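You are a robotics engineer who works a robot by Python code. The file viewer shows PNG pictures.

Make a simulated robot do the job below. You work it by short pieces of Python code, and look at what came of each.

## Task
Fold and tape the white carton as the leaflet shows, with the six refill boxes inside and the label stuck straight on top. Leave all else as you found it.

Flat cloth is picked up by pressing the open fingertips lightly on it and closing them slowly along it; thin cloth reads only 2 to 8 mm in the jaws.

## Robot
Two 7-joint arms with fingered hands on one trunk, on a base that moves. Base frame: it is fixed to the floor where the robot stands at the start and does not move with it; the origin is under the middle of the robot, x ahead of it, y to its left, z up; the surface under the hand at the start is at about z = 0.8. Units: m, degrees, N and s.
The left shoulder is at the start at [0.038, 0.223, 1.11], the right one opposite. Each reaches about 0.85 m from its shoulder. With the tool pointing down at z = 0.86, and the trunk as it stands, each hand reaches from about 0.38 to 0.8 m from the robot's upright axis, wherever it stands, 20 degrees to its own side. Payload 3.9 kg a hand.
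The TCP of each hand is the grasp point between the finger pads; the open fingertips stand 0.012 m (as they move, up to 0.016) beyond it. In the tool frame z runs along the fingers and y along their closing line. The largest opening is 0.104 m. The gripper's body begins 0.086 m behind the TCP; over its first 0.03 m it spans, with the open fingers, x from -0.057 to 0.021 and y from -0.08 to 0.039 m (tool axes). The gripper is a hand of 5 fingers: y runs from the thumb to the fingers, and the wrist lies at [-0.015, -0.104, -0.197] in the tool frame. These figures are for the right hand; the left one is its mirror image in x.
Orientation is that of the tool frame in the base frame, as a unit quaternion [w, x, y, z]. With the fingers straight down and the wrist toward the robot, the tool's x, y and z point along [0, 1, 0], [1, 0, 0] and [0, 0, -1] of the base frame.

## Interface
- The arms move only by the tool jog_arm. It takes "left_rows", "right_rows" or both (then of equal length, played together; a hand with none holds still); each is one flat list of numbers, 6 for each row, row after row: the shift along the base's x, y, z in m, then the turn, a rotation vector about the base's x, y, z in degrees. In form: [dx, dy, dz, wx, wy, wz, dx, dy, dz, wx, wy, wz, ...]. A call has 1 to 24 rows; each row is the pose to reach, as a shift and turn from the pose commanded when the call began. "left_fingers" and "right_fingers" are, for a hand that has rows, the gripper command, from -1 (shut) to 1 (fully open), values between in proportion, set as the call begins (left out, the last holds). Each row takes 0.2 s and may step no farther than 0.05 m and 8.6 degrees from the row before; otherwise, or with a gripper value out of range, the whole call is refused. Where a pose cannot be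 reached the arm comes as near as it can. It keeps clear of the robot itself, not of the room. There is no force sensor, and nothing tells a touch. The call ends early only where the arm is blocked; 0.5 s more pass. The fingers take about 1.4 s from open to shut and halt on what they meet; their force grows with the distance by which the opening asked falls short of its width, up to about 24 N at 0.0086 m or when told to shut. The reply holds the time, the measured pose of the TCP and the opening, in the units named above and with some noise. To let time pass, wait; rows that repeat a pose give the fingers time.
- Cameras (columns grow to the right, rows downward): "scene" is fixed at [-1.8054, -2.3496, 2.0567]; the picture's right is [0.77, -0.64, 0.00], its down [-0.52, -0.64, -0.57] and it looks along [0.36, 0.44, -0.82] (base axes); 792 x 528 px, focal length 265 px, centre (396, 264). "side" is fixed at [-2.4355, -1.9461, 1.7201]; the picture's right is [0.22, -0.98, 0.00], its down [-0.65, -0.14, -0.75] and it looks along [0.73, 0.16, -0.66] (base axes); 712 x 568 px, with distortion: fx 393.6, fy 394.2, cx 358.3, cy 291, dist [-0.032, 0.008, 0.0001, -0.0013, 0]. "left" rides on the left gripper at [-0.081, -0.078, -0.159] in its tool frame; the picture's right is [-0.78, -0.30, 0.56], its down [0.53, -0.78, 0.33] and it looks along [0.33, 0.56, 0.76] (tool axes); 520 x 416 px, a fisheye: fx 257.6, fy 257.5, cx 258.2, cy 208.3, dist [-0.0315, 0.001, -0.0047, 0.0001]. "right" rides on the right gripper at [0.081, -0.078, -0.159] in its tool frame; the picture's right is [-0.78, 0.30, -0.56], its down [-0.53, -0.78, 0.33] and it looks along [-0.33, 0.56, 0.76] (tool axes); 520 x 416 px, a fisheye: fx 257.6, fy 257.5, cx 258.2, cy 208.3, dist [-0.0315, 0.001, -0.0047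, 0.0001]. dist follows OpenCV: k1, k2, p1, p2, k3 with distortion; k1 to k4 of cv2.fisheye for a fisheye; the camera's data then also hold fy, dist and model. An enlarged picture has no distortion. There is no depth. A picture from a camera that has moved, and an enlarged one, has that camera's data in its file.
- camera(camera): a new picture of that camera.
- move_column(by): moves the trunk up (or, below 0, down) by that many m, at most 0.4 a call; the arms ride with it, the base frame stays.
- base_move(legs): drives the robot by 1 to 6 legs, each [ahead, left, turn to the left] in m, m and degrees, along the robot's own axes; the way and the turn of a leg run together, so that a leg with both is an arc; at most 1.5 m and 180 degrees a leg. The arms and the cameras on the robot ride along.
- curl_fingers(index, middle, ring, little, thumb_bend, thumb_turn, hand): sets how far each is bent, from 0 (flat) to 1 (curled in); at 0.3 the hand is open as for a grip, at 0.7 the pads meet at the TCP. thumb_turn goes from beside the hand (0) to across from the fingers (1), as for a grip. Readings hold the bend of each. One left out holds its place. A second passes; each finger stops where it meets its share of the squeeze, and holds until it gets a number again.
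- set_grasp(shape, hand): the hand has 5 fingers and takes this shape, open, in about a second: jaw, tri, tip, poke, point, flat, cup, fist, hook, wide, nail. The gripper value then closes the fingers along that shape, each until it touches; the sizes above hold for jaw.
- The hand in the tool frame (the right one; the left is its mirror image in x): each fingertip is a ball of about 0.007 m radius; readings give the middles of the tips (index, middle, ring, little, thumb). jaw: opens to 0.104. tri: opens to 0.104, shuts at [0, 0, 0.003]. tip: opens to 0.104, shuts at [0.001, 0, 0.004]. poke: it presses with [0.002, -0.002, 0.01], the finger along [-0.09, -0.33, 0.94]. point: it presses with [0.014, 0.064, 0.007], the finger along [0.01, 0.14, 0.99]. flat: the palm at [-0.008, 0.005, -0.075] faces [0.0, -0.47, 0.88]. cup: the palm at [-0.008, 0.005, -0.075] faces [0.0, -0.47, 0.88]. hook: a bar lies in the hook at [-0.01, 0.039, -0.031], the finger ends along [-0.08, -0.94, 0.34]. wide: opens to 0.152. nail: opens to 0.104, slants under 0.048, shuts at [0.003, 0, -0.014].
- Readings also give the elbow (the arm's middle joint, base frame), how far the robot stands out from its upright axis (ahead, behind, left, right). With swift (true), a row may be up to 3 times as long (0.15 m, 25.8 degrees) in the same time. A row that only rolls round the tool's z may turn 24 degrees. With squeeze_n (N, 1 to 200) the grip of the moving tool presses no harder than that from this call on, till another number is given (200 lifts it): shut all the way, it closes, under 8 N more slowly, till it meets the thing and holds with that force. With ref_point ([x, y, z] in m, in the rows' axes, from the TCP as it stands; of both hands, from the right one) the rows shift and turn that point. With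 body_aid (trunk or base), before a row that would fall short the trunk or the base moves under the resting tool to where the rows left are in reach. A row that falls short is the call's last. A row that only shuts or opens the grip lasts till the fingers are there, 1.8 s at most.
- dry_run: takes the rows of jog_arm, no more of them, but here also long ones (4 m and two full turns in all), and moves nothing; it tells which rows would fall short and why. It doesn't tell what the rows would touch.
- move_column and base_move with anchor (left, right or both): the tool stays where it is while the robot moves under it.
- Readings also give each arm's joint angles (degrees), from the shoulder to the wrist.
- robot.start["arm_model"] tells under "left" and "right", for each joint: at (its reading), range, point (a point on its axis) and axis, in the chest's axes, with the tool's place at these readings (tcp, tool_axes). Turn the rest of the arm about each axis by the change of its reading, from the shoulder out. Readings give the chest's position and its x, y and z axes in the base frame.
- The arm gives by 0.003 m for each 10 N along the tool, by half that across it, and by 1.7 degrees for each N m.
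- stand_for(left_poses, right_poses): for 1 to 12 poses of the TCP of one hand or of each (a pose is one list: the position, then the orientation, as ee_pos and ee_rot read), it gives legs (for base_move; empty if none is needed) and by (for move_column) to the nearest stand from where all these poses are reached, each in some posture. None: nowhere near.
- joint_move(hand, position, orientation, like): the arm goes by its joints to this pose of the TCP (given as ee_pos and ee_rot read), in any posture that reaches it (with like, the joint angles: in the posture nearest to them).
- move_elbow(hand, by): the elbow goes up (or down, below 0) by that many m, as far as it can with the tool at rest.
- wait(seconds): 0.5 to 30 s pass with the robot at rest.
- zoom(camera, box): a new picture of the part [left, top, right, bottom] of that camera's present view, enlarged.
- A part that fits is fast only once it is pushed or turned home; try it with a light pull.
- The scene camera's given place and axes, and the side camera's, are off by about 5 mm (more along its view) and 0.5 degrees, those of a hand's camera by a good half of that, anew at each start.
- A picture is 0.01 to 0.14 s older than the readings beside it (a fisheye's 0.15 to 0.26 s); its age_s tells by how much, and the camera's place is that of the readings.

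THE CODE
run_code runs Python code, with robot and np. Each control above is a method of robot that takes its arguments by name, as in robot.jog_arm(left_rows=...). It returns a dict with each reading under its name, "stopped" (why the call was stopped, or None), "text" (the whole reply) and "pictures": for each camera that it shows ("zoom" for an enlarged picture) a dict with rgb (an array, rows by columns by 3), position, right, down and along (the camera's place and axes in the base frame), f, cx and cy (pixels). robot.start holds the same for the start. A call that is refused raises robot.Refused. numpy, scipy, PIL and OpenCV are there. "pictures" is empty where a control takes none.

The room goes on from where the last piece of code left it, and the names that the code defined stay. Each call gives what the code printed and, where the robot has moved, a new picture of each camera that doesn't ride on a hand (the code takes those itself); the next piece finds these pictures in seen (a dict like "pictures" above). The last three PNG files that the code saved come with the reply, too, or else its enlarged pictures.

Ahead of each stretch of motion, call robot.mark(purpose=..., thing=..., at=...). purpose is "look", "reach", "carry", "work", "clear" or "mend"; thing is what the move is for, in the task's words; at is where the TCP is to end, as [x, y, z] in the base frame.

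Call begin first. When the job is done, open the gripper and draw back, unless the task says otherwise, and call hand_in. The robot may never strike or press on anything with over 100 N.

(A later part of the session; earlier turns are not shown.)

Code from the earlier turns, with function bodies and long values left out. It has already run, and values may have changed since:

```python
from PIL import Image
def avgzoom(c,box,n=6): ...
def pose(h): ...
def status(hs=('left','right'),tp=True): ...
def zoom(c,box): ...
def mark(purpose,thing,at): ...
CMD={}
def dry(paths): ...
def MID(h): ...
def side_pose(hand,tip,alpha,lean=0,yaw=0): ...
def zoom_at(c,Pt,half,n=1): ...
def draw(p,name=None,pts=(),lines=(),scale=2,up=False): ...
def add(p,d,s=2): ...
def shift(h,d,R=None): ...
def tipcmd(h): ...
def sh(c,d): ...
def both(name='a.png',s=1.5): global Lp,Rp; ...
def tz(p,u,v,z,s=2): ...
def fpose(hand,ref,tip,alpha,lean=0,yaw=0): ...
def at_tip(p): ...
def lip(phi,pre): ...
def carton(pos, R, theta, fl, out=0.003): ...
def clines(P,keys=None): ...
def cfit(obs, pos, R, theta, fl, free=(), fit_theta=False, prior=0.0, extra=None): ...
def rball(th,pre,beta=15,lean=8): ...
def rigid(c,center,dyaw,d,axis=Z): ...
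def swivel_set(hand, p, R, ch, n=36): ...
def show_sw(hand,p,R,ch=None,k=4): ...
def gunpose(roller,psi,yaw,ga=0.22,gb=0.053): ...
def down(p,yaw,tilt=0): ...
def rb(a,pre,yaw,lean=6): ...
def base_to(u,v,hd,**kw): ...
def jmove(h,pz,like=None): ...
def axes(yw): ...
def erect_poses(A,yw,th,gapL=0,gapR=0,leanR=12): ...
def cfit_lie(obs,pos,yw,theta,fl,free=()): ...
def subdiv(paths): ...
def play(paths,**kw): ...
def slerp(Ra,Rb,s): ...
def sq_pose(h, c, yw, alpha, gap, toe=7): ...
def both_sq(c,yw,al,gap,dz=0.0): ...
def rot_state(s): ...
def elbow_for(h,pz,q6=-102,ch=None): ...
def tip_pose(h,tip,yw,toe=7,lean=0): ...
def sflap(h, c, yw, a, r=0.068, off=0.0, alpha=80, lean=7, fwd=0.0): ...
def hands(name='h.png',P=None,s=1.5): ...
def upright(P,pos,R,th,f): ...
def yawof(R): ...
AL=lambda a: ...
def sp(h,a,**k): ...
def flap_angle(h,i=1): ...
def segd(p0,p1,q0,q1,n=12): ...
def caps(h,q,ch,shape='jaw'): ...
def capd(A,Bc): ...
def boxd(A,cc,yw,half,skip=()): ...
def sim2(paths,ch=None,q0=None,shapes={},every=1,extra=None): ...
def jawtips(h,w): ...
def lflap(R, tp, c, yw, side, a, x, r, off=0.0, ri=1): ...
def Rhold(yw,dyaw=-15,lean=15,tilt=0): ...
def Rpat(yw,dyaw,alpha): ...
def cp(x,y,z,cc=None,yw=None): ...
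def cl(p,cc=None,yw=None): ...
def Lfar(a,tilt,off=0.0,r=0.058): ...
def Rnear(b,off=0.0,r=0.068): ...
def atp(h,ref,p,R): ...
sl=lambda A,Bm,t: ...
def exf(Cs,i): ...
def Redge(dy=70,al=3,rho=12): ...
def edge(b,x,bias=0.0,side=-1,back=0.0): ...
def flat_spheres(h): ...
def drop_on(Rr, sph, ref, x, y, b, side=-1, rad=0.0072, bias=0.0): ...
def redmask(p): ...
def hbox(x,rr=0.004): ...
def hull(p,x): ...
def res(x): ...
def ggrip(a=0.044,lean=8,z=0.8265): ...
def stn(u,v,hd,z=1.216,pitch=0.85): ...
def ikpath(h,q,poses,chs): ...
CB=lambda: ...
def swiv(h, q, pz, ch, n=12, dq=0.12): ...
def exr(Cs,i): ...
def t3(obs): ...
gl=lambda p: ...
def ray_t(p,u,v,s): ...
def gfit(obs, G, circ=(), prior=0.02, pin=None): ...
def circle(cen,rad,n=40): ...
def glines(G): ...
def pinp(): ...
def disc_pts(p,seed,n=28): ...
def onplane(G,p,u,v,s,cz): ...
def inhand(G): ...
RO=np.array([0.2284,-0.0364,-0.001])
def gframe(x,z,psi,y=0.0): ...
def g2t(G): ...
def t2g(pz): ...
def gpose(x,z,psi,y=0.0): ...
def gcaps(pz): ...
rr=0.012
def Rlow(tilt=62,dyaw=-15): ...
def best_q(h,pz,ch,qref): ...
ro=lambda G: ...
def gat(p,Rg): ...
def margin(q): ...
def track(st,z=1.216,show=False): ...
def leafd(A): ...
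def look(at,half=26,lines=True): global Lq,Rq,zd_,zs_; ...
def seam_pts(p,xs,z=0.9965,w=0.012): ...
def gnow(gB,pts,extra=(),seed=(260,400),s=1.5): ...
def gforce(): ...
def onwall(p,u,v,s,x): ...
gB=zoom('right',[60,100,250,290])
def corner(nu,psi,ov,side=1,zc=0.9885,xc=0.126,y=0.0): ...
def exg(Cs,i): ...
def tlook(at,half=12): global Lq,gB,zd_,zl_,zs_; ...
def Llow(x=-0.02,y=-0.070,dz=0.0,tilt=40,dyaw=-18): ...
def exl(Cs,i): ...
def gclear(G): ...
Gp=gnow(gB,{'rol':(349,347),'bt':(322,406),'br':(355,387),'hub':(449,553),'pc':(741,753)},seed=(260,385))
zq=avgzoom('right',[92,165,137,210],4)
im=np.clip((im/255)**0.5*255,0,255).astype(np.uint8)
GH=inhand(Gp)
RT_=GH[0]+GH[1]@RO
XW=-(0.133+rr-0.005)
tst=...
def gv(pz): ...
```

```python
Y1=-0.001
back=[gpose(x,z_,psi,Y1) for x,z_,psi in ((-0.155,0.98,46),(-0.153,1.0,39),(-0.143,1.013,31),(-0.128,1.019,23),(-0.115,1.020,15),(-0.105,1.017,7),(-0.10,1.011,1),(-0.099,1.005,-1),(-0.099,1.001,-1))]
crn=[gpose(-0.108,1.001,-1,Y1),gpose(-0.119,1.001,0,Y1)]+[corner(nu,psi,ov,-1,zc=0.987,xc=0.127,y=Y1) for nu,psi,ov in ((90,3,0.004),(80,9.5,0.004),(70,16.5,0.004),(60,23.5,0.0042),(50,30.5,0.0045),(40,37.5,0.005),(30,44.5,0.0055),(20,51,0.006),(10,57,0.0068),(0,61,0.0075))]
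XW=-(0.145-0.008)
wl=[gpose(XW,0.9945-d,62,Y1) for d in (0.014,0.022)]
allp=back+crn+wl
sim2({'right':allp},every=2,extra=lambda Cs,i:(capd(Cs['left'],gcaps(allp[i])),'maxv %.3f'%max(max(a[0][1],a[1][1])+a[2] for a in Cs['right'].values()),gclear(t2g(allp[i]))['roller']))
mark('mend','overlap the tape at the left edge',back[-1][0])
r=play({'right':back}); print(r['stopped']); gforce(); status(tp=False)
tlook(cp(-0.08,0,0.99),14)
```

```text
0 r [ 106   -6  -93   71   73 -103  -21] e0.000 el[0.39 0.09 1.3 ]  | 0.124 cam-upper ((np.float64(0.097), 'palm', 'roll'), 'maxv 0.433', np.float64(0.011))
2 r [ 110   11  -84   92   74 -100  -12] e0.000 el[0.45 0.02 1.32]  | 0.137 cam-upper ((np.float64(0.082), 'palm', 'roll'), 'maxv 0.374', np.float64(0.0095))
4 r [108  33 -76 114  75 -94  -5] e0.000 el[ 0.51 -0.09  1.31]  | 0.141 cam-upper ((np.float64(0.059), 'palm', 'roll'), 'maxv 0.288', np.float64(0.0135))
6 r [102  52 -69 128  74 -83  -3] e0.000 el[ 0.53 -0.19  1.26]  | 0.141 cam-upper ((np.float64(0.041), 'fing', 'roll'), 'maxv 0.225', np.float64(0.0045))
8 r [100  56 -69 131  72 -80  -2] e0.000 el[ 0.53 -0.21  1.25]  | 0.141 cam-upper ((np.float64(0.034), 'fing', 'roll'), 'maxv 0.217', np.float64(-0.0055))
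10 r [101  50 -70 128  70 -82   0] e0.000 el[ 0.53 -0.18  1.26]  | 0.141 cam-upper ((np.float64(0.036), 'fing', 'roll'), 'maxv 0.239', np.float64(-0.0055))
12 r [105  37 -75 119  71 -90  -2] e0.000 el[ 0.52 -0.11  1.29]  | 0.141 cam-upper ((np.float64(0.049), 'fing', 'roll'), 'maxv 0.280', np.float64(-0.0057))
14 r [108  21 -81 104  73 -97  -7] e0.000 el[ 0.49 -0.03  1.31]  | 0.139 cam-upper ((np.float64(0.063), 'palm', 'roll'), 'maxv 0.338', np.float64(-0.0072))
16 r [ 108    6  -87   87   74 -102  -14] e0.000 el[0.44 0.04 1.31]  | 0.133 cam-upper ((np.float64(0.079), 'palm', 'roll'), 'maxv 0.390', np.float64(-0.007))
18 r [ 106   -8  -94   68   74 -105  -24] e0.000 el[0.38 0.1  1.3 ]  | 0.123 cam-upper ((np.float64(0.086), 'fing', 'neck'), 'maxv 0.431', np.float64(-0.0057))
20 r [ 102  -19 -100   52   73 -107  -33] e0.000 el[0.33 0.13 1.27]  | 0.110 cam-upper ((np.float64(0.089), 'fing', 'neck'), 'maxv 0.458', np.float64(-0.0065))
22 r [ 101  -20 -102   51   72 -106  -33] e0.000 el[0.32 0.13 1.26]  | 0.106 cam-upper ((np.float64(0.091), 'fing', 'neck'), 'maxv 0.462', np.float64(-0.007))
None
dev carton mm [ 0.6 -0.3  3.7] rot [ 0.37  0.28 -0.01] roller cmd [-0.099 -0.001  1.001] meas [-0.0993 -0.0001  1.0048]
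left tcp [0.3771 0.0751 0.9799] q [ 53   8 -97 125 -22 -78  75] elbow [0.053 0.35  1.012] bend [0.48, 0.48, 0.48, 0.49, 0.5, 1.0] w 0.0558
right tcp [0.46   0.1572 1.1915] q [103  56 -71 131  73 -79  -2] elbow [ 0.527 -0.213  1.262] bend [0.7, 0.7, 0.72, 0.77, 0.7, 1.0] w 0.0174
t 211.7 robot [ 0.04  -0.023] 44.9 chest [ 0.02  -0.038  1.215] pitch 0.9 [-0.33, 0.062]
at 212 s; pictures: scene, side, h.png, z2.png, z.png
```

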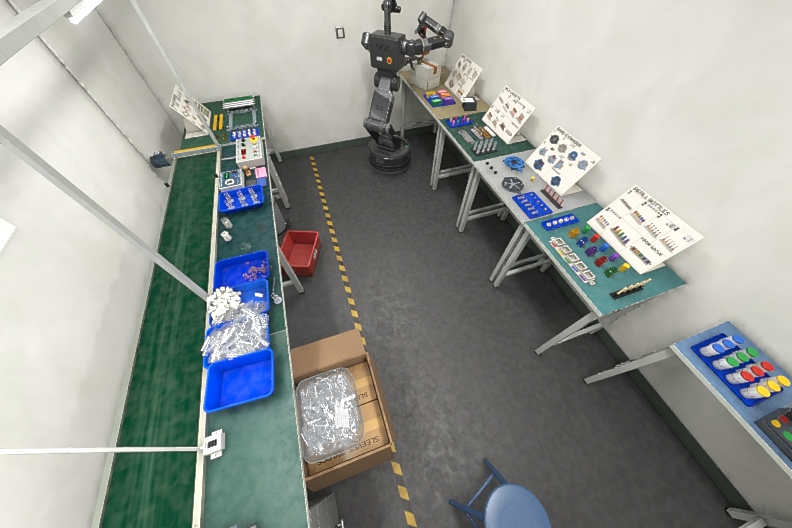

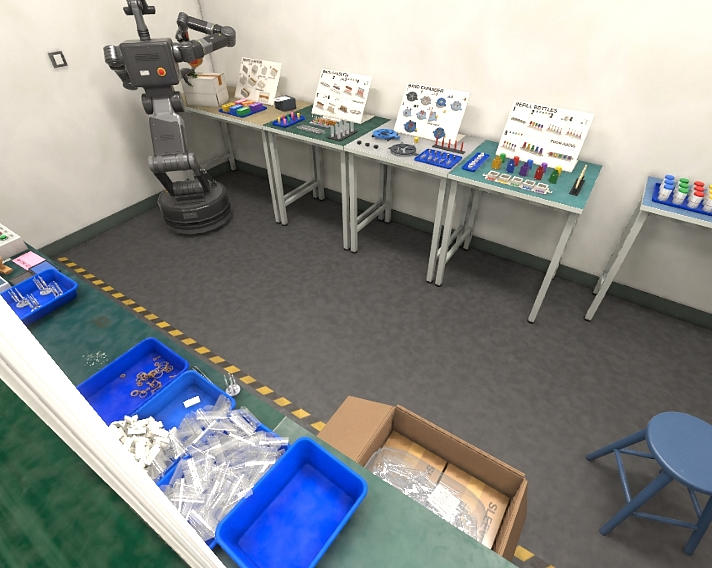

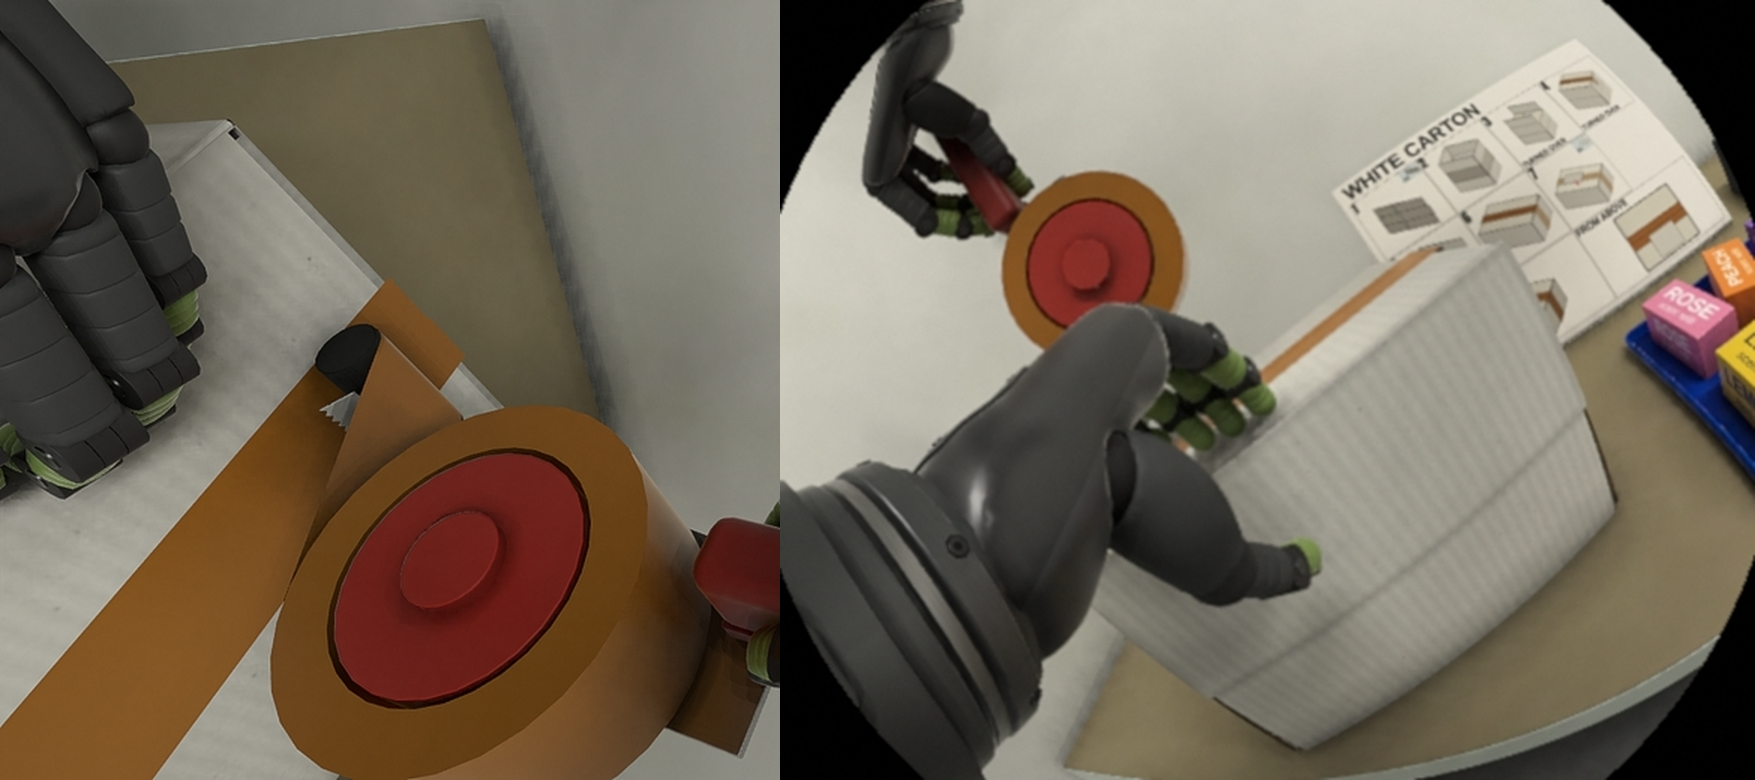

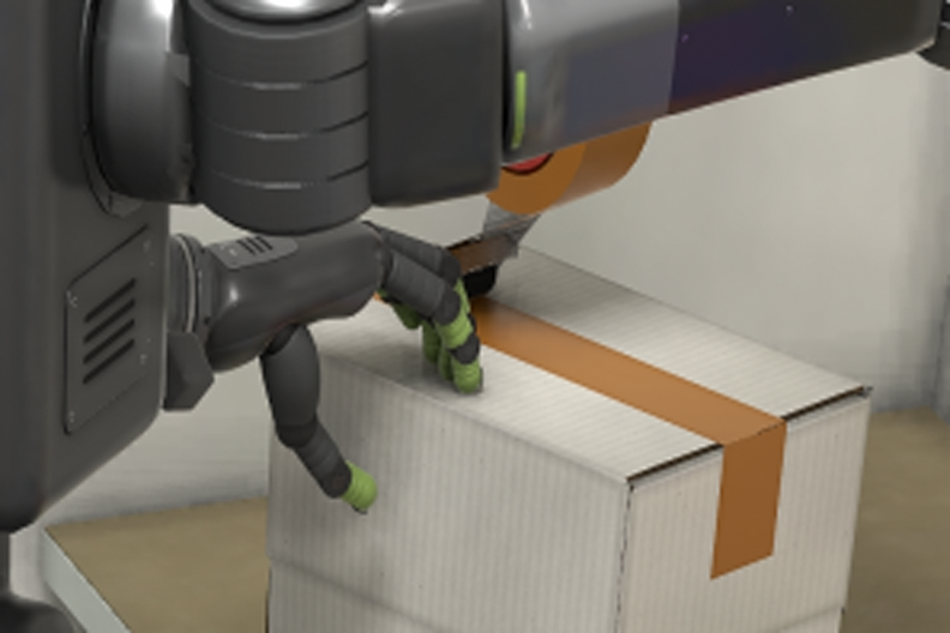

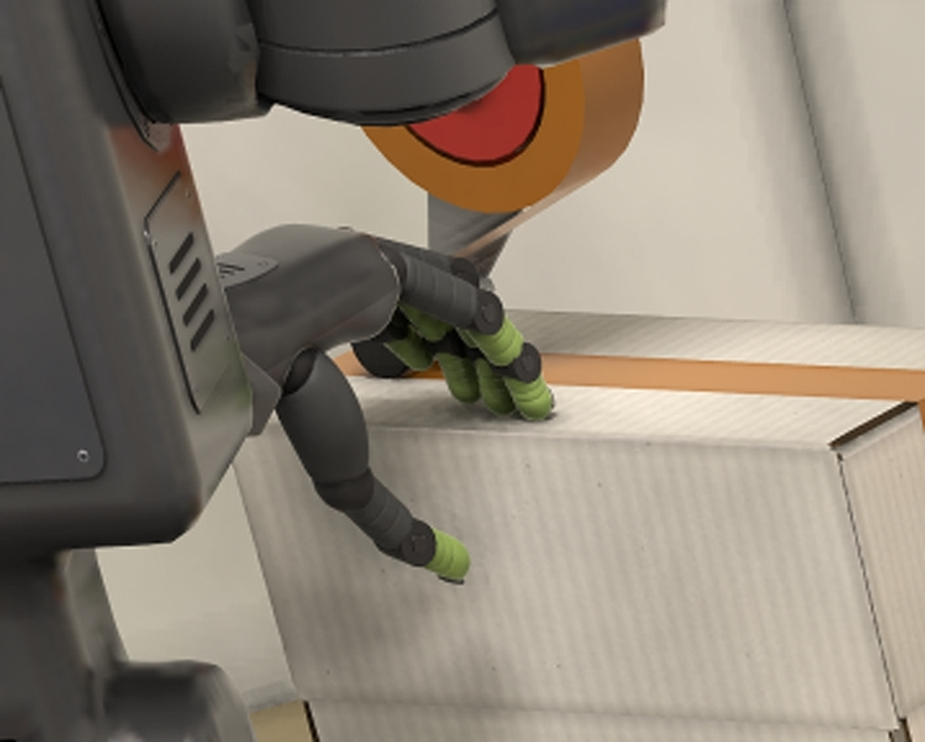

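```python
p_=crn+wl
mark('work','tape round the left edge and down the end wall',p_[-1][0])
r=play({'right':p_}); print(r['stopped']); gforce(); status(tp=False)
print('left dev',(pose('left')[0]-CMD['left'][0]).round(4))
tlook(cp(-0.08,0,0.99),14)
```

```text
None
dev carton mm [-6.8 -1.1  6.5] rot [ 0.43 -1.7   0.47] roller cmd [-0.137  -0.001   0.9725] meas [-0.1405  0.      0.9835]
left tcp [0.3759 0.0753 0.9804] q [ 53   8 -97 125 -22 -78  75] elbow [0.054 0.349 1.012] bend [0.48, 0.48, 0.48, 0.49, 0.5, 1.0] w 0.0559
right tcp [0.3716 0.369  1.0927] q [ 100  -21 -100   49   70 -108  -36] elbow [0.318 0.136 1.258] bend [0.72, 0.71, 0.73, 0.77, 0.7, 1.0] w 0.0178
t 215.0 robot [ 0.04  -0.023] 45.0 chest [ 0.018 -0.037  1.215] pitch 0.9 [-0.33, 0.062]
left dev [-0.0032  0.002   0.0047]
at 215 s; pictures: scene, side, h.png, z2.png, z.png
```

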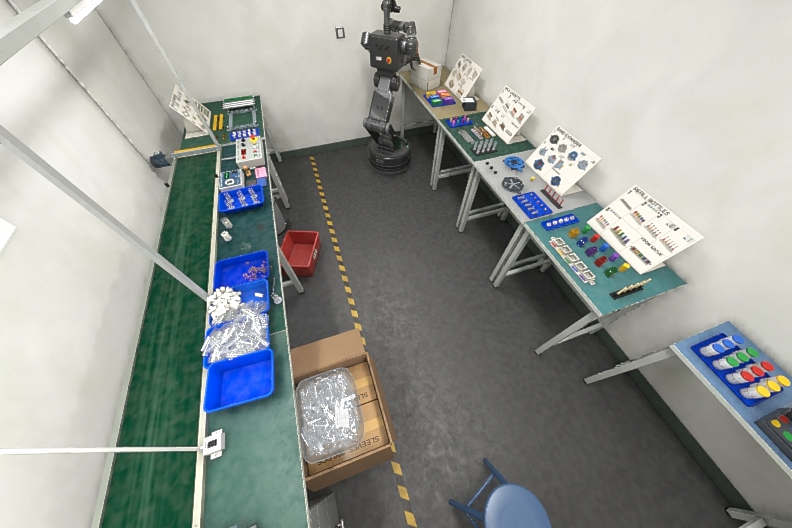

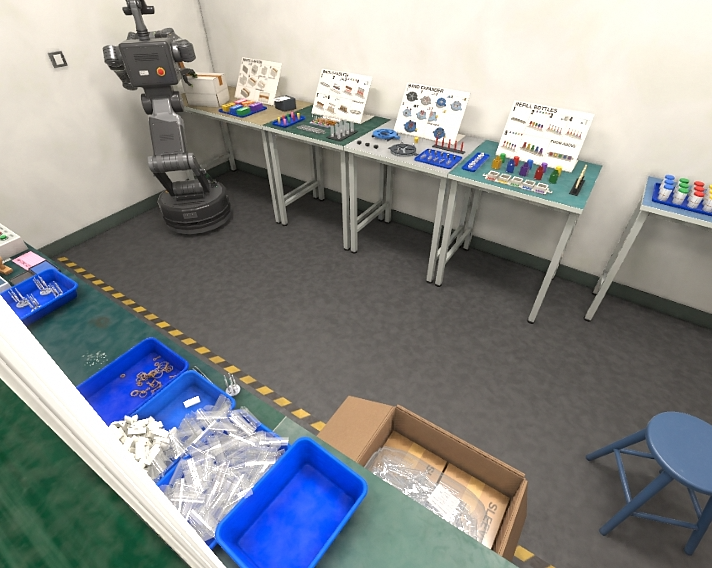

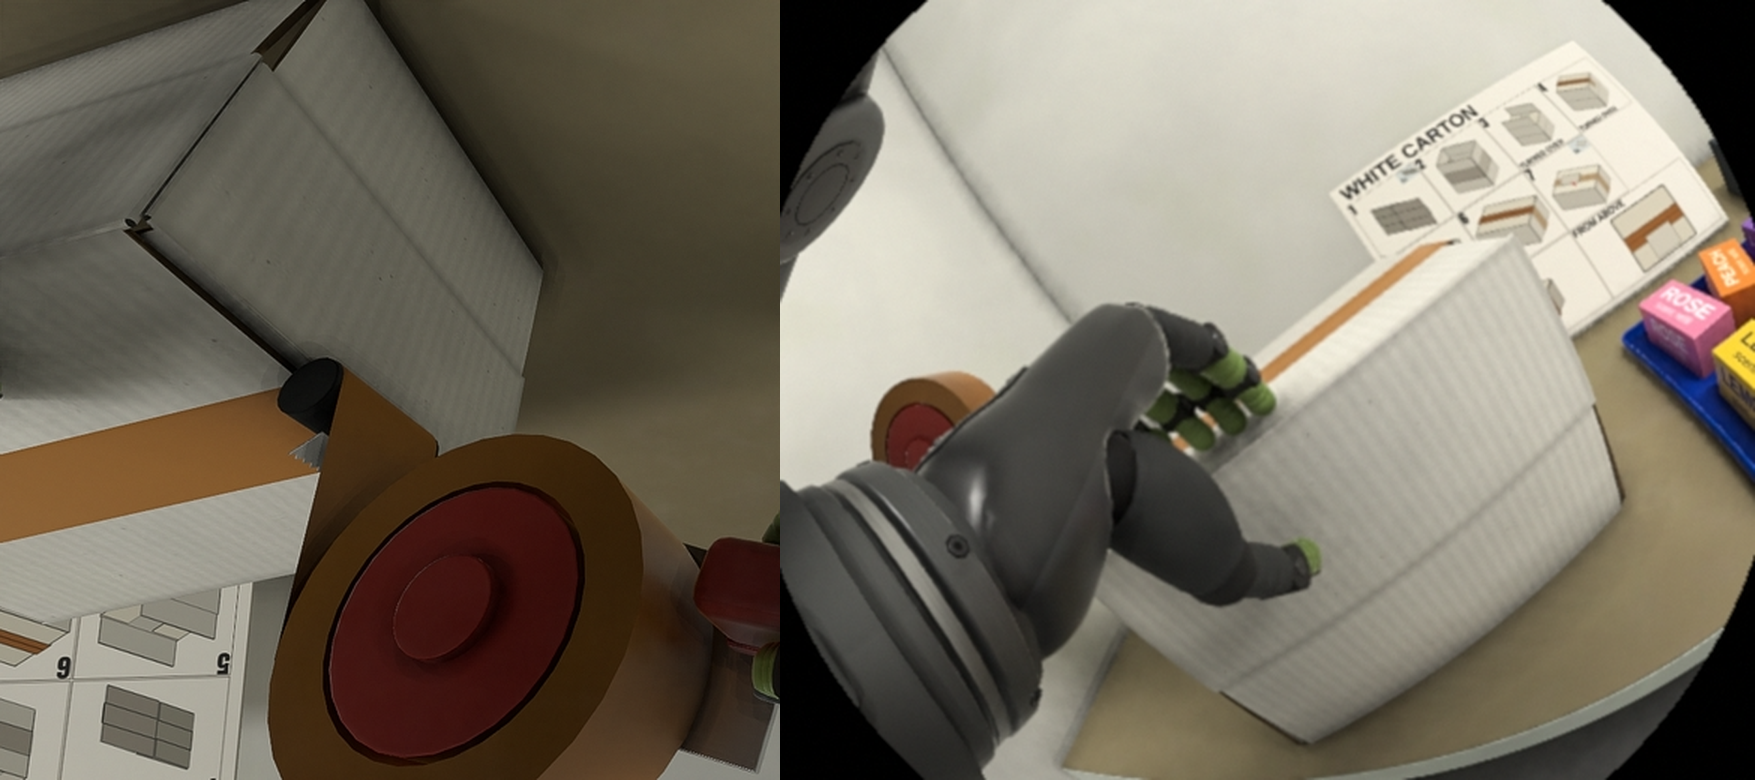

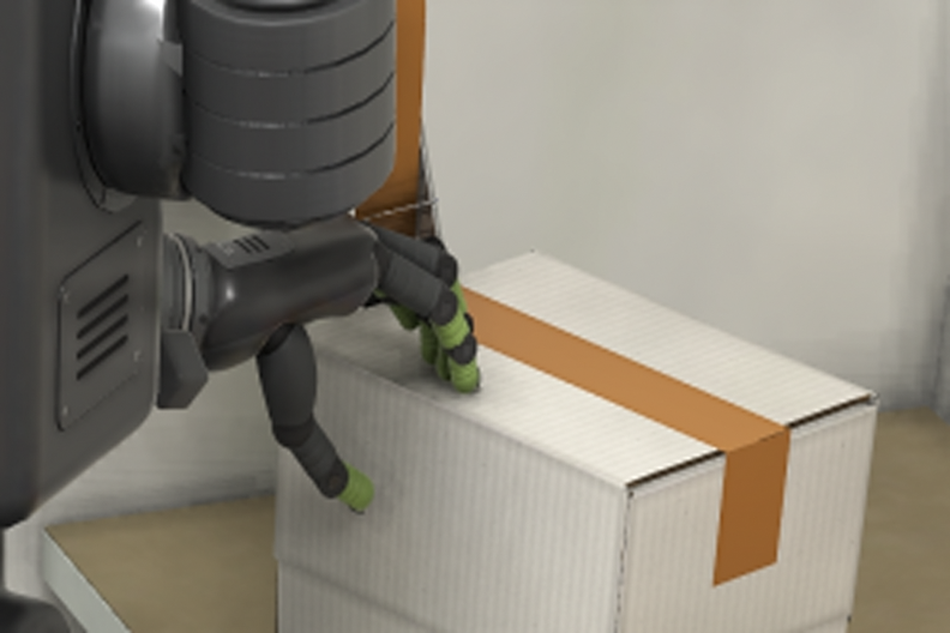

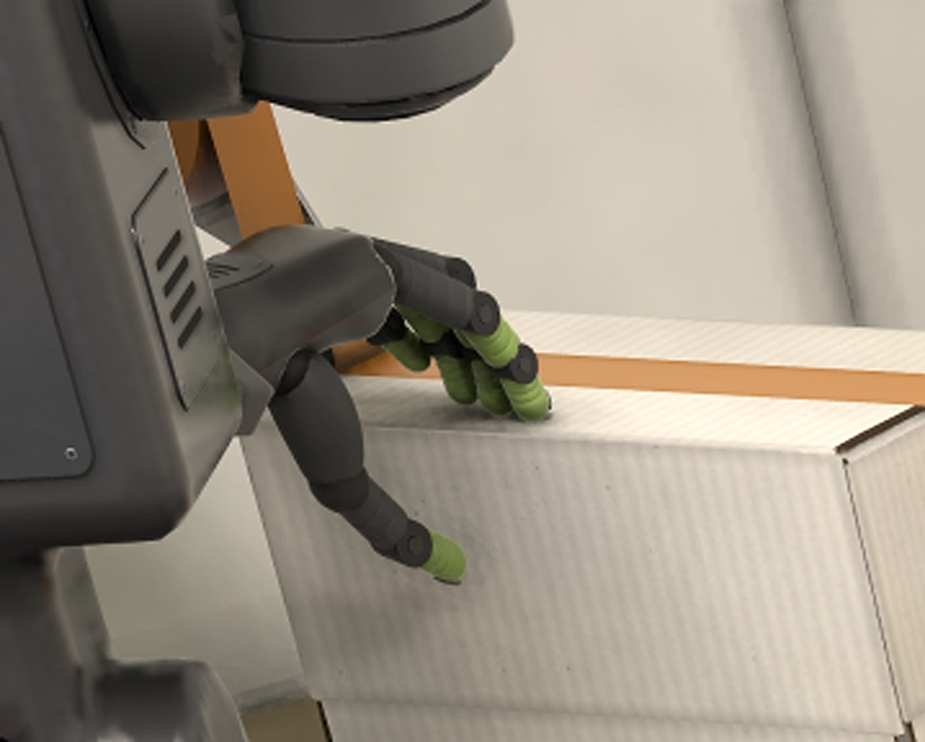

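```python
Gp=gnow(gB,{'rol':(310,386),'bt':(290,454),'br':(324,433),'hub':(441,608),'pc':(753,771)},seed=(260,415))
print(gclear(Gp))
for nm,(u,v),zz in (('near flap corner',(124,228),0.993),('wall top near',(152,218),0.987),('crease near',(272,69),0.889),('crease far',(523,377),0.889),('foot far',(543,266),0.80)):
    print(nm,cl(onplane(gB,u,v,1.5,zz)).round(4) if 'onplane' in globals() else None)
draw(gB,'b.png',lines=glines(Gp)+[np.array([cp(-0.132,-0.092,0.9885),cp(-0.132,0.092,0.9885),cp(-0.132,0.092,0.80),cp(-0.132,-0.092,0.80),cp(-0.132,-0.092,0.9885)]),np.array([cp(0,-0.092,0.9945),cp(-0.129,-0.092,0.9945),cp(-0.129,0.092,0.9945)])],scale=2)
zq=avgzoom('right',[85,165,135,215],4)
im=np.asarray(zq['rgb']).astype(float); im=np.clip((im/255)**0.5*255,0,255).astype(np.uint8)
Image.fromarray(im).resize((1040,1040),Image.LANCZOS).save('a.png')
```

```text
res [0.6 0.2 0.5 0.8 0.3] [ 0.2 -0.1 -0.3 -0.2  0.3  0.3 -0.1  0.2 -0.1 -0.4 -0.1 -0.2 -0.  -0.1 -0.2  0.  -0.1]
turn in hand [-4.9 -0.2  3.7] roller [-0.1312  0.0007  0.9992] axes [[0.923, 0.009, -0.384], [0.382, 0.082, 0.92], [0.04, -0.997, 0.072]]
{'roll': np.float64(0.0692), 'blade': np.float64(0.0351), 'bz': np.float64(-0.0351), 'roller': np.float64(-0.0073)}
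Traceback (most recent call last):
  File "code168", line 4, in <module>
    print(nm,cl(onplane(gB,u,v,1.5,zz)).round(4) if 'onplane' in globals() else None)
                ~~~~~~~^^^^^^^^^^^^^^^
TypeError: onplane() missing 1 required positional argument: 'cz'
at 215 s; pictures: none, as the robot has not moved
```

```python
draw(gB,'b.png',lines=glines(Gp)+[np.array([cp(-0.132,-0.092,0.9885),cp(-0.132,0.092,0.9885),cp(-0.132,0.092,0.80),cp(-0.132,-0.092,0.80),cp(-0.132,-0.092,0.9885)]),np.array([cp(0,-0.092,0.9945),cp(-0.129,-0.092,0.9945),cp(-0.129,0.092,0.9945)])],scale=2)
zq=avgzoom('right',[85,165,135,215],4)
im=np.asarray(zq['rgb']).astype(float); im=np.clip((im/255)**0.5*255,0,255).astype(np.uint8)
Image.fromarray(im).resize((1040,1040),Image.LANCZOS).save('a.png')
```

```text
at 215 s; pictures: b.png, a.png
```

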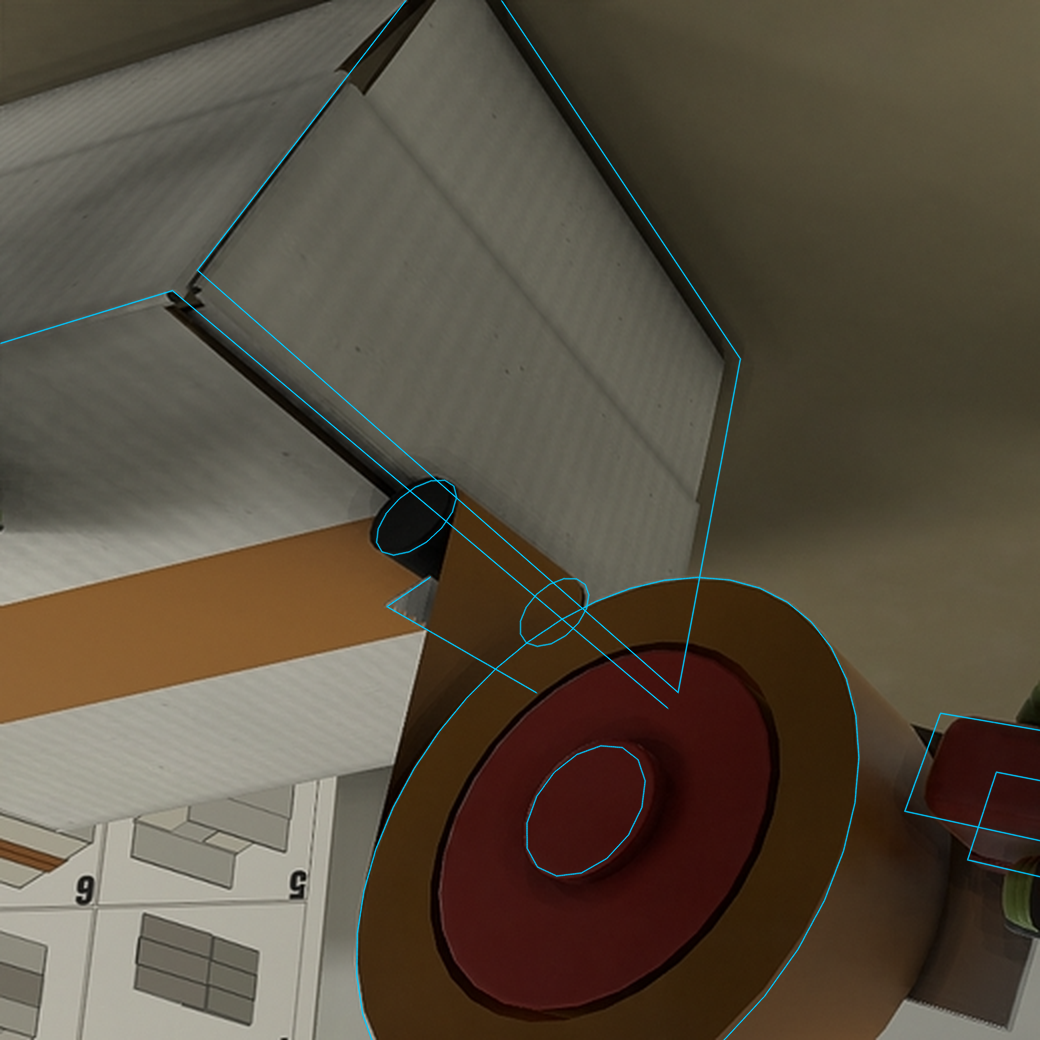

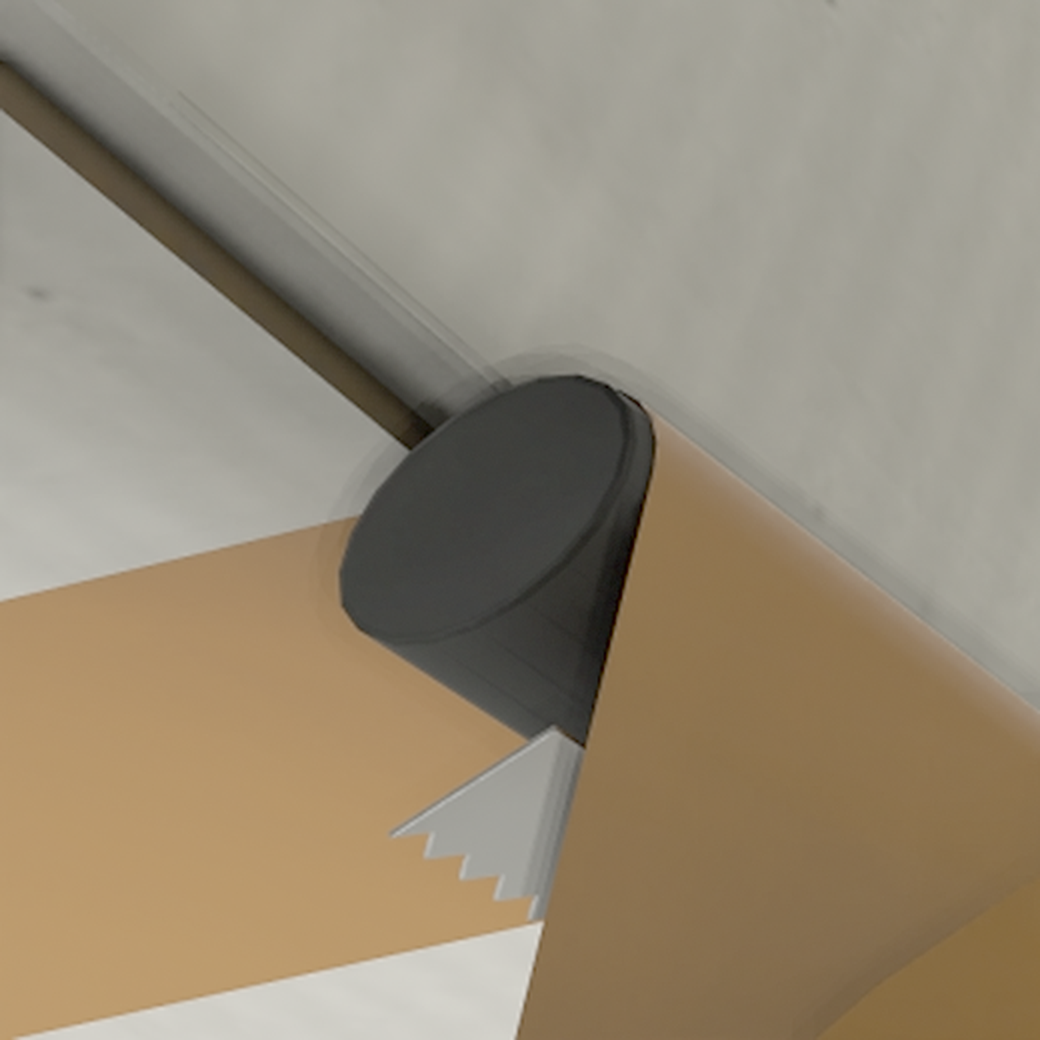

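```python
for nm,(u,v),zz in (('near flap corner',(124,229),0.993),('wall top near',(152,218),0.988),('crease near',(272,69),0.8925),('crease far',(523,377),0.8925),('foot far',(543,266),0.804)):
    print(nm,cl(tz(gB,u,v,zz,1.5)).round(4))
def qs(path,r0,XF=-122.5,XWL=-128.5,ZF=993.0,ZW=988.5,ca=0.38,clat=1.6,PL=14.0,sub=12,verbose=True):
    # mm, N; path: (x,z,psi) of the roller with the gun at its drooped stop
    r=np.array(r0,float); out=[]
    def con(r):
        F=np.zeros(2)
        for X,Zc in ((XF,ZF),(XWL,ZW)):
            dx,dz=X-r[0],r[1]-Zc
            if dx>0 and dz>0: dd=np.hypot(dx,dz); n=np.array([-dx,dz])/dd
            elif dx>dz: dd=dx; n=np.array([-1.,0])
            else: dd=dz; n=np.array([0,1.])
            if dd<12: F+=n*(12-dd)*40
        return F,min(np.hypot(max(X-r[0],0),max(r[1]-Zc,0))-12 for X,Zc in ((XF,ZF),(XWL,ZW)))
    prev=np.array(path[0],float)
    for k,p in enumerate(path):
        p=np.array(p,float); Nmin=99; gmax=-9
        for t in np.linspace(0,1,sub+1)[1:]:
            q=prev+(p-prev)*t; pe=np.radians(q[2]-9); d=np.array([np.sin(pe),-np.cos(pe)]); u=np.array([np.cos(pe),np.sin(pe)]); Fg=1.6*np.sin(pe+0.17)
            for it in range(4000):
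                e=r-q[:2]; l=e@u
                fl_=l/clat if l<Fg*clat else (Fg if l<Fg*clat+PL else (l-PL)/clat)
                Fc,gap=con(r); F=Fc-d*(e@d)/ca-u*fl_; r=r+F*0.012
                if np.abs(F).max()<0.01: break
            Nmin=min(Nmin,np.linalg.norm(Fc)); gmax=max(gmax,gap)
        prev=p; out.append((r.copy(),Nmin,gmax))
        if verbose: print(k,p.round(1),'r',r.round(1),'F',Fc.round(1),'Nmin %.1f gap %.1f lat %.1f'%(Nmin,gmax,l))
    return out
# replay of the last try (carton 4 mm further left)
old=[(cl(q_[0]+q_[1]@RT_)[0]*1000,cl(q_[0]+q_[1]@RT_)[2]*1000,ps) for q_,ps in zip(crn+wl,[-1,0,3,9.5,16.5,23.5,30.5,37.5,44.5,51,57,61,62,62])]
o=qs(old,(-108,1005),XF=-126,XWL=-132.5)
```

```text
near flap corner [-0.1227 -0.0888  0.993 ]
wall top near [-0.128  -0.0873  0.988 ]
crease near [-0.1274 -0.0851  0.8925]
crease far [-0.1246  0.0919  0.8925]
foot far [-0.1282  0.0852  0.804 ]
0 [-108. 1001.   -1.] r [-109.9 1004.8] F [0.  9.1] Nmin 9.1 gap -0.2 lat -2.5
1 [-119. 1001.    0.] r [-120.7 1004.8] F [0.  9.2] Nmin 9.1 gap -0.2 lat -2.3
2 [-127. 1001.    3.] r [-132.  1003.2] F [-2.8  4.7] Nmin 5.5 gap -0.1 lat -5.2
3 [-129.4 1000.8    9.5] r [-133.8 1002. ] F [-2.8  3.2] Nmin 4.2 gap -0.1 lat -4.4
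4 [-131.8 1000.2   16.5] r [-135.2 1000.6] F [-2.4  1.9] Nmin 3.1 gap -0.1 lat -3.3
5 [-133.9  999.    23.5] r [-135.7 1000. ] F [-1.9  3.5] Nmin 2.9 gap -0.0 lat -1.5
6 [-135.7  997.3   30.5] r [-135.8  999.9] F [-1.9  6.1] Nmin 4.2 gap -0.1 lat 0.8
7 [-137.   995.4   37.5] r [-135.8  999.8] F [-3.4  8.3] Nmin 6.6 gap -0.2 lat 3.1
8 [-137.8  993.3   44.5] r [-135.7  999.9] F [-5.4  9.6] Nmin 9.2 gap -0.2 lat 5.6
9 [-138.3  991.1   51. ] r [-135.6  999.9] F [-7.4 10.1] Nmin 11.2 gap -0.2 lat 7.9
10 [-138.   988.9   57. ] r [-135.4 1000. ] F [-9.8 10.6] Nmin 12.8 gap -0.2 lat 10.0
11 [-137.5  987.    61. ] r [-135.2 1000.1] F [-12.1  11.3] Nmin 14.6 gap -0.3 lat 11.8
12 [-137.   980.5   62. ] r [-134.7 1000.3] F [-20.   17.5] Nmin 17.4 gap -0.4 lat 17.1
13 [-137.   972.5   62. ] r [-134.5 1000.2] F [-27.2  28. ] Nmin 27.6 gap -0.7 lat 23.6
at 215 s; pictures: none, as the robot has not moved
```

```python
def Pfor(r,nu,psi,N,ca=0.38,clat=1.6):
    pe=np.radians(psi-9); d=np.array([np.sin(pe),-np.cos(pe)]); u=np.array([np.cos(pe),np.sin(pe)]); n=np.array([-np.cos(np.radians(nu)),np.sin(np.radians(nu))])*N
    return tuple(np.array(r)-d*ca*(n@d)-u*clat*(n@u))+(psi,)
def onB(nu,XWL,ZW=988.5): return (XWL-12*np.cos(np.radians(nu)),ZW+12*np.sin(np.radians(nu)))
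XWL=-128.0; nt=(-131.5,1000.0)
pB=[(-137,972.5,62),(-133,982,58),Pfor(nt,47,52,13),Pfor(nt,52,45,13),Pfor(nt,57,38,13),Pfor(nt,63,31,13),Pfor(nt,69,24,13),Pfor(nt,73,17,12.5)]
pB+=[Pfor(onB(nu,XWL),nu,psi,N) for nu,psi,N in ((64,14,11),(52,15,9),(42,21,8.5),(33,28,8.5),(25,35,8.5),(17,42,8.5),(10,49,8.5),(4,56,9),(0,61,9))]
pB+=[Pfor((XWL-12,z_),0,62,9) for z_ in (980,972)]
o=qs(pB,nt,XF=XWL+6,XWL=XWL)
for dx,dz,cl_ in ((2,0,1.6),(-2,0,1.6),(0,2,1.6),(0,-2,1.6),(2,-1,1.6),(0,0,2.6),(0,0,1.0),(-2,1,2.6),(2,-1,2.6)):
    o=qs(pB,(nt[0]+dx,nt[1]+dz),XF=XWL+6+dx,XWL=XWL+dx,ZF=993+dz,ZW=988.5+dz,clat=cl_,verbose=False); print(dx,dz,cl_,'Nmin',[round(x[1],1) for x in o[2:]],'end',o[-1][0].round(1))
```

```text
0 [-137.   972.5   62. ] r [-131.3  999.7] F [-20.7  24.3] Nmin 31.9 gap -0.5 lat 25.2
1 [-133.  982.   58.] r [-131. 1000.] F [-19.6  18.8] Nmin 27.2 gap -0.5 lat 14.9
2 [-128.1  996.4   52. ] r [-131.6  999.9] F [-8.8  9.3] Nmin 12.8 gap -0.2 lat -0.2
3 [-128.   996.4   45. ] r [-131.7  999.8] F [-8. 10.] Nmin 12.8 gap -0.2 lat -1.0
4 [-127.8  996.4   38. ] r [-131.8  999.7] F [-7.1 10.5] Nmin 12.7 gap -0.2 lat -1.9
5 [-128.   996.1   31. ] r [-131.9  999.6] F [-6.  10.9] Nmin 12.4 gap -0.2 lat -2.4
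6 [-128.1  995.8   24. ] r [-132.1  999.5] F [-4.8 11.1] Nmin 12.2 gap -0.2 lat -2.8
7 [-127.7  995.8   17. ] r [-135.5  997.6] F [-5.6  6.8] Nmin 8.9 gap -0.2 lat -7.4
8 [-126.6  995.9   14. ] r [-132.1  999.5] F [-4.1 10.3] Nmin 9.0 gap -0.2 lat -5.1
9 [-127.5  995.9   15. ] r [-134.8  998.1] F [-5.2  7.3] Nmin 9.0 gap -0.2 lat -7.1
10 [-128.6  995.6   21. ] r [-136.5  996.7] F [-6.1  5.8] Nmin 8.4 gap -0.2 lat -7.6
11 [-129.3  995.4   28. ] r [-137.7  995.2] F [-6.9  4.8] Nmin 8.4 gap -0.2 lat -8.0
12 [-130.1  995.1   35. ] r [-138.5  993.8] F [-7.5  3.8] Nmin 8.4 gap -0.2 lat -8.2
13 [-130.8  994.7   42. ] r [-139.2  992.2] F [-8.   2.7] Nmin 8.4 gap -0.2 lat -8.4
14 [-131.5  994.3   49. ] r [-139.6  990.8] F [-8.2  1.7] Nmin 8.4 gap -0.2 lat -8.4
15 [-131.8  994.2   56. ] r [-139.7  989.7] F [-8.9  0.9] Nmin 8.5 gap -0.2 lat -8.6
16 [-132.4  993.8   61. ] r [-139.8  988.9] F [-8.9  0.3] Nmin 8.9 gap -0.2 lat -8.4
17 [-132.6  985.3   62. ] r [-139.8  980.2] F [-8.7  0. ] Nmin 8.7 gap -0.2 lat -8.4
18 [-132.6  977.3   62. ] r [-139.8  972.2] F [-8.7  0. ] Nmin 8.7 gap -0.2 lat -8.4
2 0 1.6 Nmin [np.float64(9.4), np.float64(9.5), np.float64(9.8), np.float64(10.1), np.float64(7.2), np.float64(6.6), np.float64(6.7), np.float64(6.7), np.float64(6.4), np.float64(6.4), np.float64(6.5), np.float64(6.6), np.float64(6.7), np.float64(6.8), np.float64(7.6), np.float64(6.4), np.float64(6.4)] end [-137.8  973.5]
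-2 0 1.6 Nmin [np.float64(16.3), np.float64(15.8), np.float64(15.3), np.float64(14.5), np.float64(13.7), np.float64(12.5), np.float64(12.0), np.float64(12.0), np.float64(12.1), np.float64(13.3), np.float64(14.5), np.float64(15.1), np.float64(14.6), np.float64(13.6), np.float64(12.2), np.float64(13.2), np.float64(10.6)] end [-116.  1004.7]
0 2 1.6 Nmin [np.float64(16.6), np.float64(16.6), np.float64(16.9), np.float64(17.0), np.float64(8.3), np.float64(8.1), np.float64(8.2), np.float64(8.2), np.float64(7.8), np.float64(7.6), np.float64(7.5), np.float64(7.3), np.float64(7.3), np.float64(7.6), np.float64(8.4), np.float64(8.7), np.float64(8.7)] end [-139.8  972.2]
0 -2 1.6 Nmin [np.float64(9.1), np.float64(8.8), np.float64(8.4), np.float64(8.0), np.float64(7.6), np.float64(7.0), np.float64(6.7), np.float64(6.6), np.float64(6.7), np.float64(7.4), np.float64(8.1), np.float64(8.2), np.float64(7.5), np.float64(6.6), np.float64(5.4), np.float64(6.4), np.float64(18.4)] end [-130.8  998.1]
2 -1 1.6 Nmin [np.float64(7.6), np.float64(7.6), np.float64(7.8), np.float64(8.0), np.float64(7.7), np.float64(6.6), np.float64(6.6), np.float64(6.5), np.float64(6.3), np.float64(6.3), np.float64(6.6), np.float64(6.9), np.float64(6.2), np.float64(4.7), np.float64(3.1), np.float64(4.1), np.float64(15.9)] end [-129.1  999. ]
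0 0 2.6 Nmin [np.float64(12.8), np.float64(12.8), np.float64(12.6), np.float64(12.3), np.float64(5.6), np.float64(5.3), np.float64(5.3), np.float64(5.3), np.float64(5.1), np.float64(5.1), np.float64(5.1), np.float64(5.1), np.float64(5.1), np.float64(5.1), np.float64(5.7), np.float64(6.1), np.float64(6.1)] end [-139.8  970.8]
0 0 1.0 Nmin [np.float64(12.8), np.float64(12.8), np.float64(12.8), np.float64(12.6), np.float64(12.4), np.float64(11.9), np.float64(11.9), np.float64(11.6), np.float64(11.7), np.float64(12.2), np.float64(12.7), np.float64(12.5), np.float64(11.4), np.float64(10.0), np.float64(8.3), np.float64(9.4), np.float64(21.3)] end [-131.   999.9]
-2 1 2.6 Nmin [np.float64(18.1), np.float64(17.8), np.float64(17.3), np.float64(16.6), np.float64(15.7), np.float64(6.1), np.float64(6.1), np.float64(6.1), np.float64(5.9), np.float64(5.7), np.float64(5.6), np.float64(5.6), np.float64(5.7), np.float64(6.2), np.float64(7.1), np.float64(7.7), np.float64(7.8)] end [-141.8  969. ]
2 -1 2.6 Nmin [np.float64(7.5), np.float64(7.6), np.float64(7.8), np.float64(7.9), np.float64(4.6), np.float64(4.2), np.float64(4.2), np.float64(4.2), np.float64(4.1), np.float64(4.1), np.float64(4.2), np.float64(4.4), np.float64(4.5), np.float64(4.7), np.float64(5.4), np.float64(4.5), np.float64(4.5)] end [-137.9  972.5]
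at 215 s; pictures: none, as the robot has not moved
```

```python
SC=((0,0,1.6),(2,0,1.6),(-2,0,1.6),(0,2,1.6),(0,-2,1.6),(2,-1,1.6),(0,0,2.6),(0,0,1.0),(-2,1,2.6),(2,-1,2.6),(-2,-1,1.2))
def test(pB,XWL=-128.0,nt=nt,k0=2):
    for dx,dz,cl_ in SC:
        o=qs(pB,(nt[0]+dx,nt[1]+dz),XF=XWL+6+dx,XWL=XWL+dx,ZF=993+dz,ZW=988.5+dz,clat=cl_,verbose=False,sub=5); print(dx,dz,cl_,'N',' '.join('%.0f'%x[1] for x in o[k0:]),'end',o[-1][0].round(1))
pB=[(-137,972.5,62),(-133,983,58),(-129,994,52),(-128.3,996.2,45),(-128,996.2,38),(-128.3,996,31),(-129,995.5,24),(-130,994,18),(-130.5,991.5,19),(-130.8,989.5,26),(-131,988,33),(-131.3,987,40),(-131.6,986.3,47),(-132,985.6,54),(-132.3,985,61),(-132.3,979,62)]
o=qs(pB,nt,XF=-122,XWL=-128); test(pB)
```

```text
0 [-137.   972.5   62. ] r [-131.3  999.7] F [-20.7  24.3] Nmin 31.9 gap -0.5 lat 25.2
1 [-133.  983.   58.] r [-131.1 1000. ] F [-18.4  17.8] Nmin 25.6 gap -0.5 lat 14.1
2 [-129.  994.   52.] r [-131.7  999.7] F [-9.9 12.4] Nmin 15.8 gap -0.2 lat 2.0
3 [-128.3  996.2   45. ] r [-131.7  999.7] F [-7.9 10.1] Nmin 12.8 gap -0.2 lat -0.7
4 [-128.   996.2   38. ] r [-131.8  999.7] F [-7.1 10.7] Nmin 12.8 gap -0.2 lat -1.7
5 [-128.3  996.    31. ] r [-132.   999.6] F [-5.8 10.9] Nmin 12.4 gap -0.2 lat -2.0
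6 [-129.   995.5   24. ] r [-132.1  999.4] F [-4.4 11.4] Nmin 12.2 gap -0.3 lat -2.0
7 [-130.  994.   18.] r [-138.4  994.2] F [-5.7  3.2] Nmin 6.5 gap -0.2 lat -8.2
8 [-130.5  991.5   19. ] r [-139.6  990.7] F [-6.   1.2] Nmin 6.1 gap -0.2 lat -9.1
9 [-130.8  989.5   26. ] r [-139.8  987.4] F [-6.1  0. ] Nmin 6.0 gap -0.2 lat -9.3
10 [-131.  988.   33.] r [-139.8  985.1] F [-6.3  0. ] Nmin 6.1 gap -0.2 lat -9.2
11 [-131.3  987.    40. ] r [-139.8  983.4] F [-6.7  0. ] Nmin 6.4 gap -0.2 lat -9.2
12 [-131.6  986.3   47. ] r [-139.8  982. ] F [-7.2  0. ] Nmin 6.7 gap -0.2 lat -9.1
13 [-132.   985.6   54. ] r [-139.8  980.8] F [-7.9  0. ] Nmin 7.3 gap -0.2 lat -8.9
14 [-132.3  985.    61. ] r [-139.8  979.8] F [-8.9  0. ] Nmin 8.0 gap -0.2 lat -8.7
15 [-132.3  979.    62. ] r [-139.8  973.7] F [-9.1  0. ] Nmin 8.9 gap -0.2 lat -8.7
0 0 1.6 N 16 13 13 12 12 7 6 6 6 6 7 7 8 9 end [-139.8  973.7]
2 0 1.6 N 12 10 10 10 6 5 5 5 5 5 5 6 6 7 end [-137.8  975.1]
-2 0 1.6 N 19 16 15 14 14 8 7 7 7 8 8 9 10 11 end [-141.7  972.3]
0 2 1.6 N 20 17 17 17 8 6 6 6 6 6 7 7 8 9 end [-139.8  973.7]
0 -2 1.6 N 12 9 9 8 8 7 6 6 6 6 7 7 8 9 end [-139.8  973.7]
2 -1 1.6 N 11 8 8 8 6 5 5 5 5 5 5 6 6 7 end [-137.8  975.1]
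0 0 2.6 N 16 13 13 12 5 4 4 4 4 4 4 5 5 6 end [-139.8  972.2]
0 0 1.0 N 16 13 13 13 12 10 10 9 10 10 10 11 11 12 end [-139.7  975.4]
-2 1 2.6 N 21 18 18 17 6 5 5 5 5 5 5 6 7 8 end [-141.8  970.4]
2 -1 2.6 N 11 8 8 8 4 3 3 3 3 3 3 4 4 5 end [-137.9  974. ]
-2 -1 1.2 N 17 14 14 12 12 12 10 10 10 10 11 12 13 14 end [-141.7  973.6]
at 215 s; pictures: none, as the robot has not moved
```

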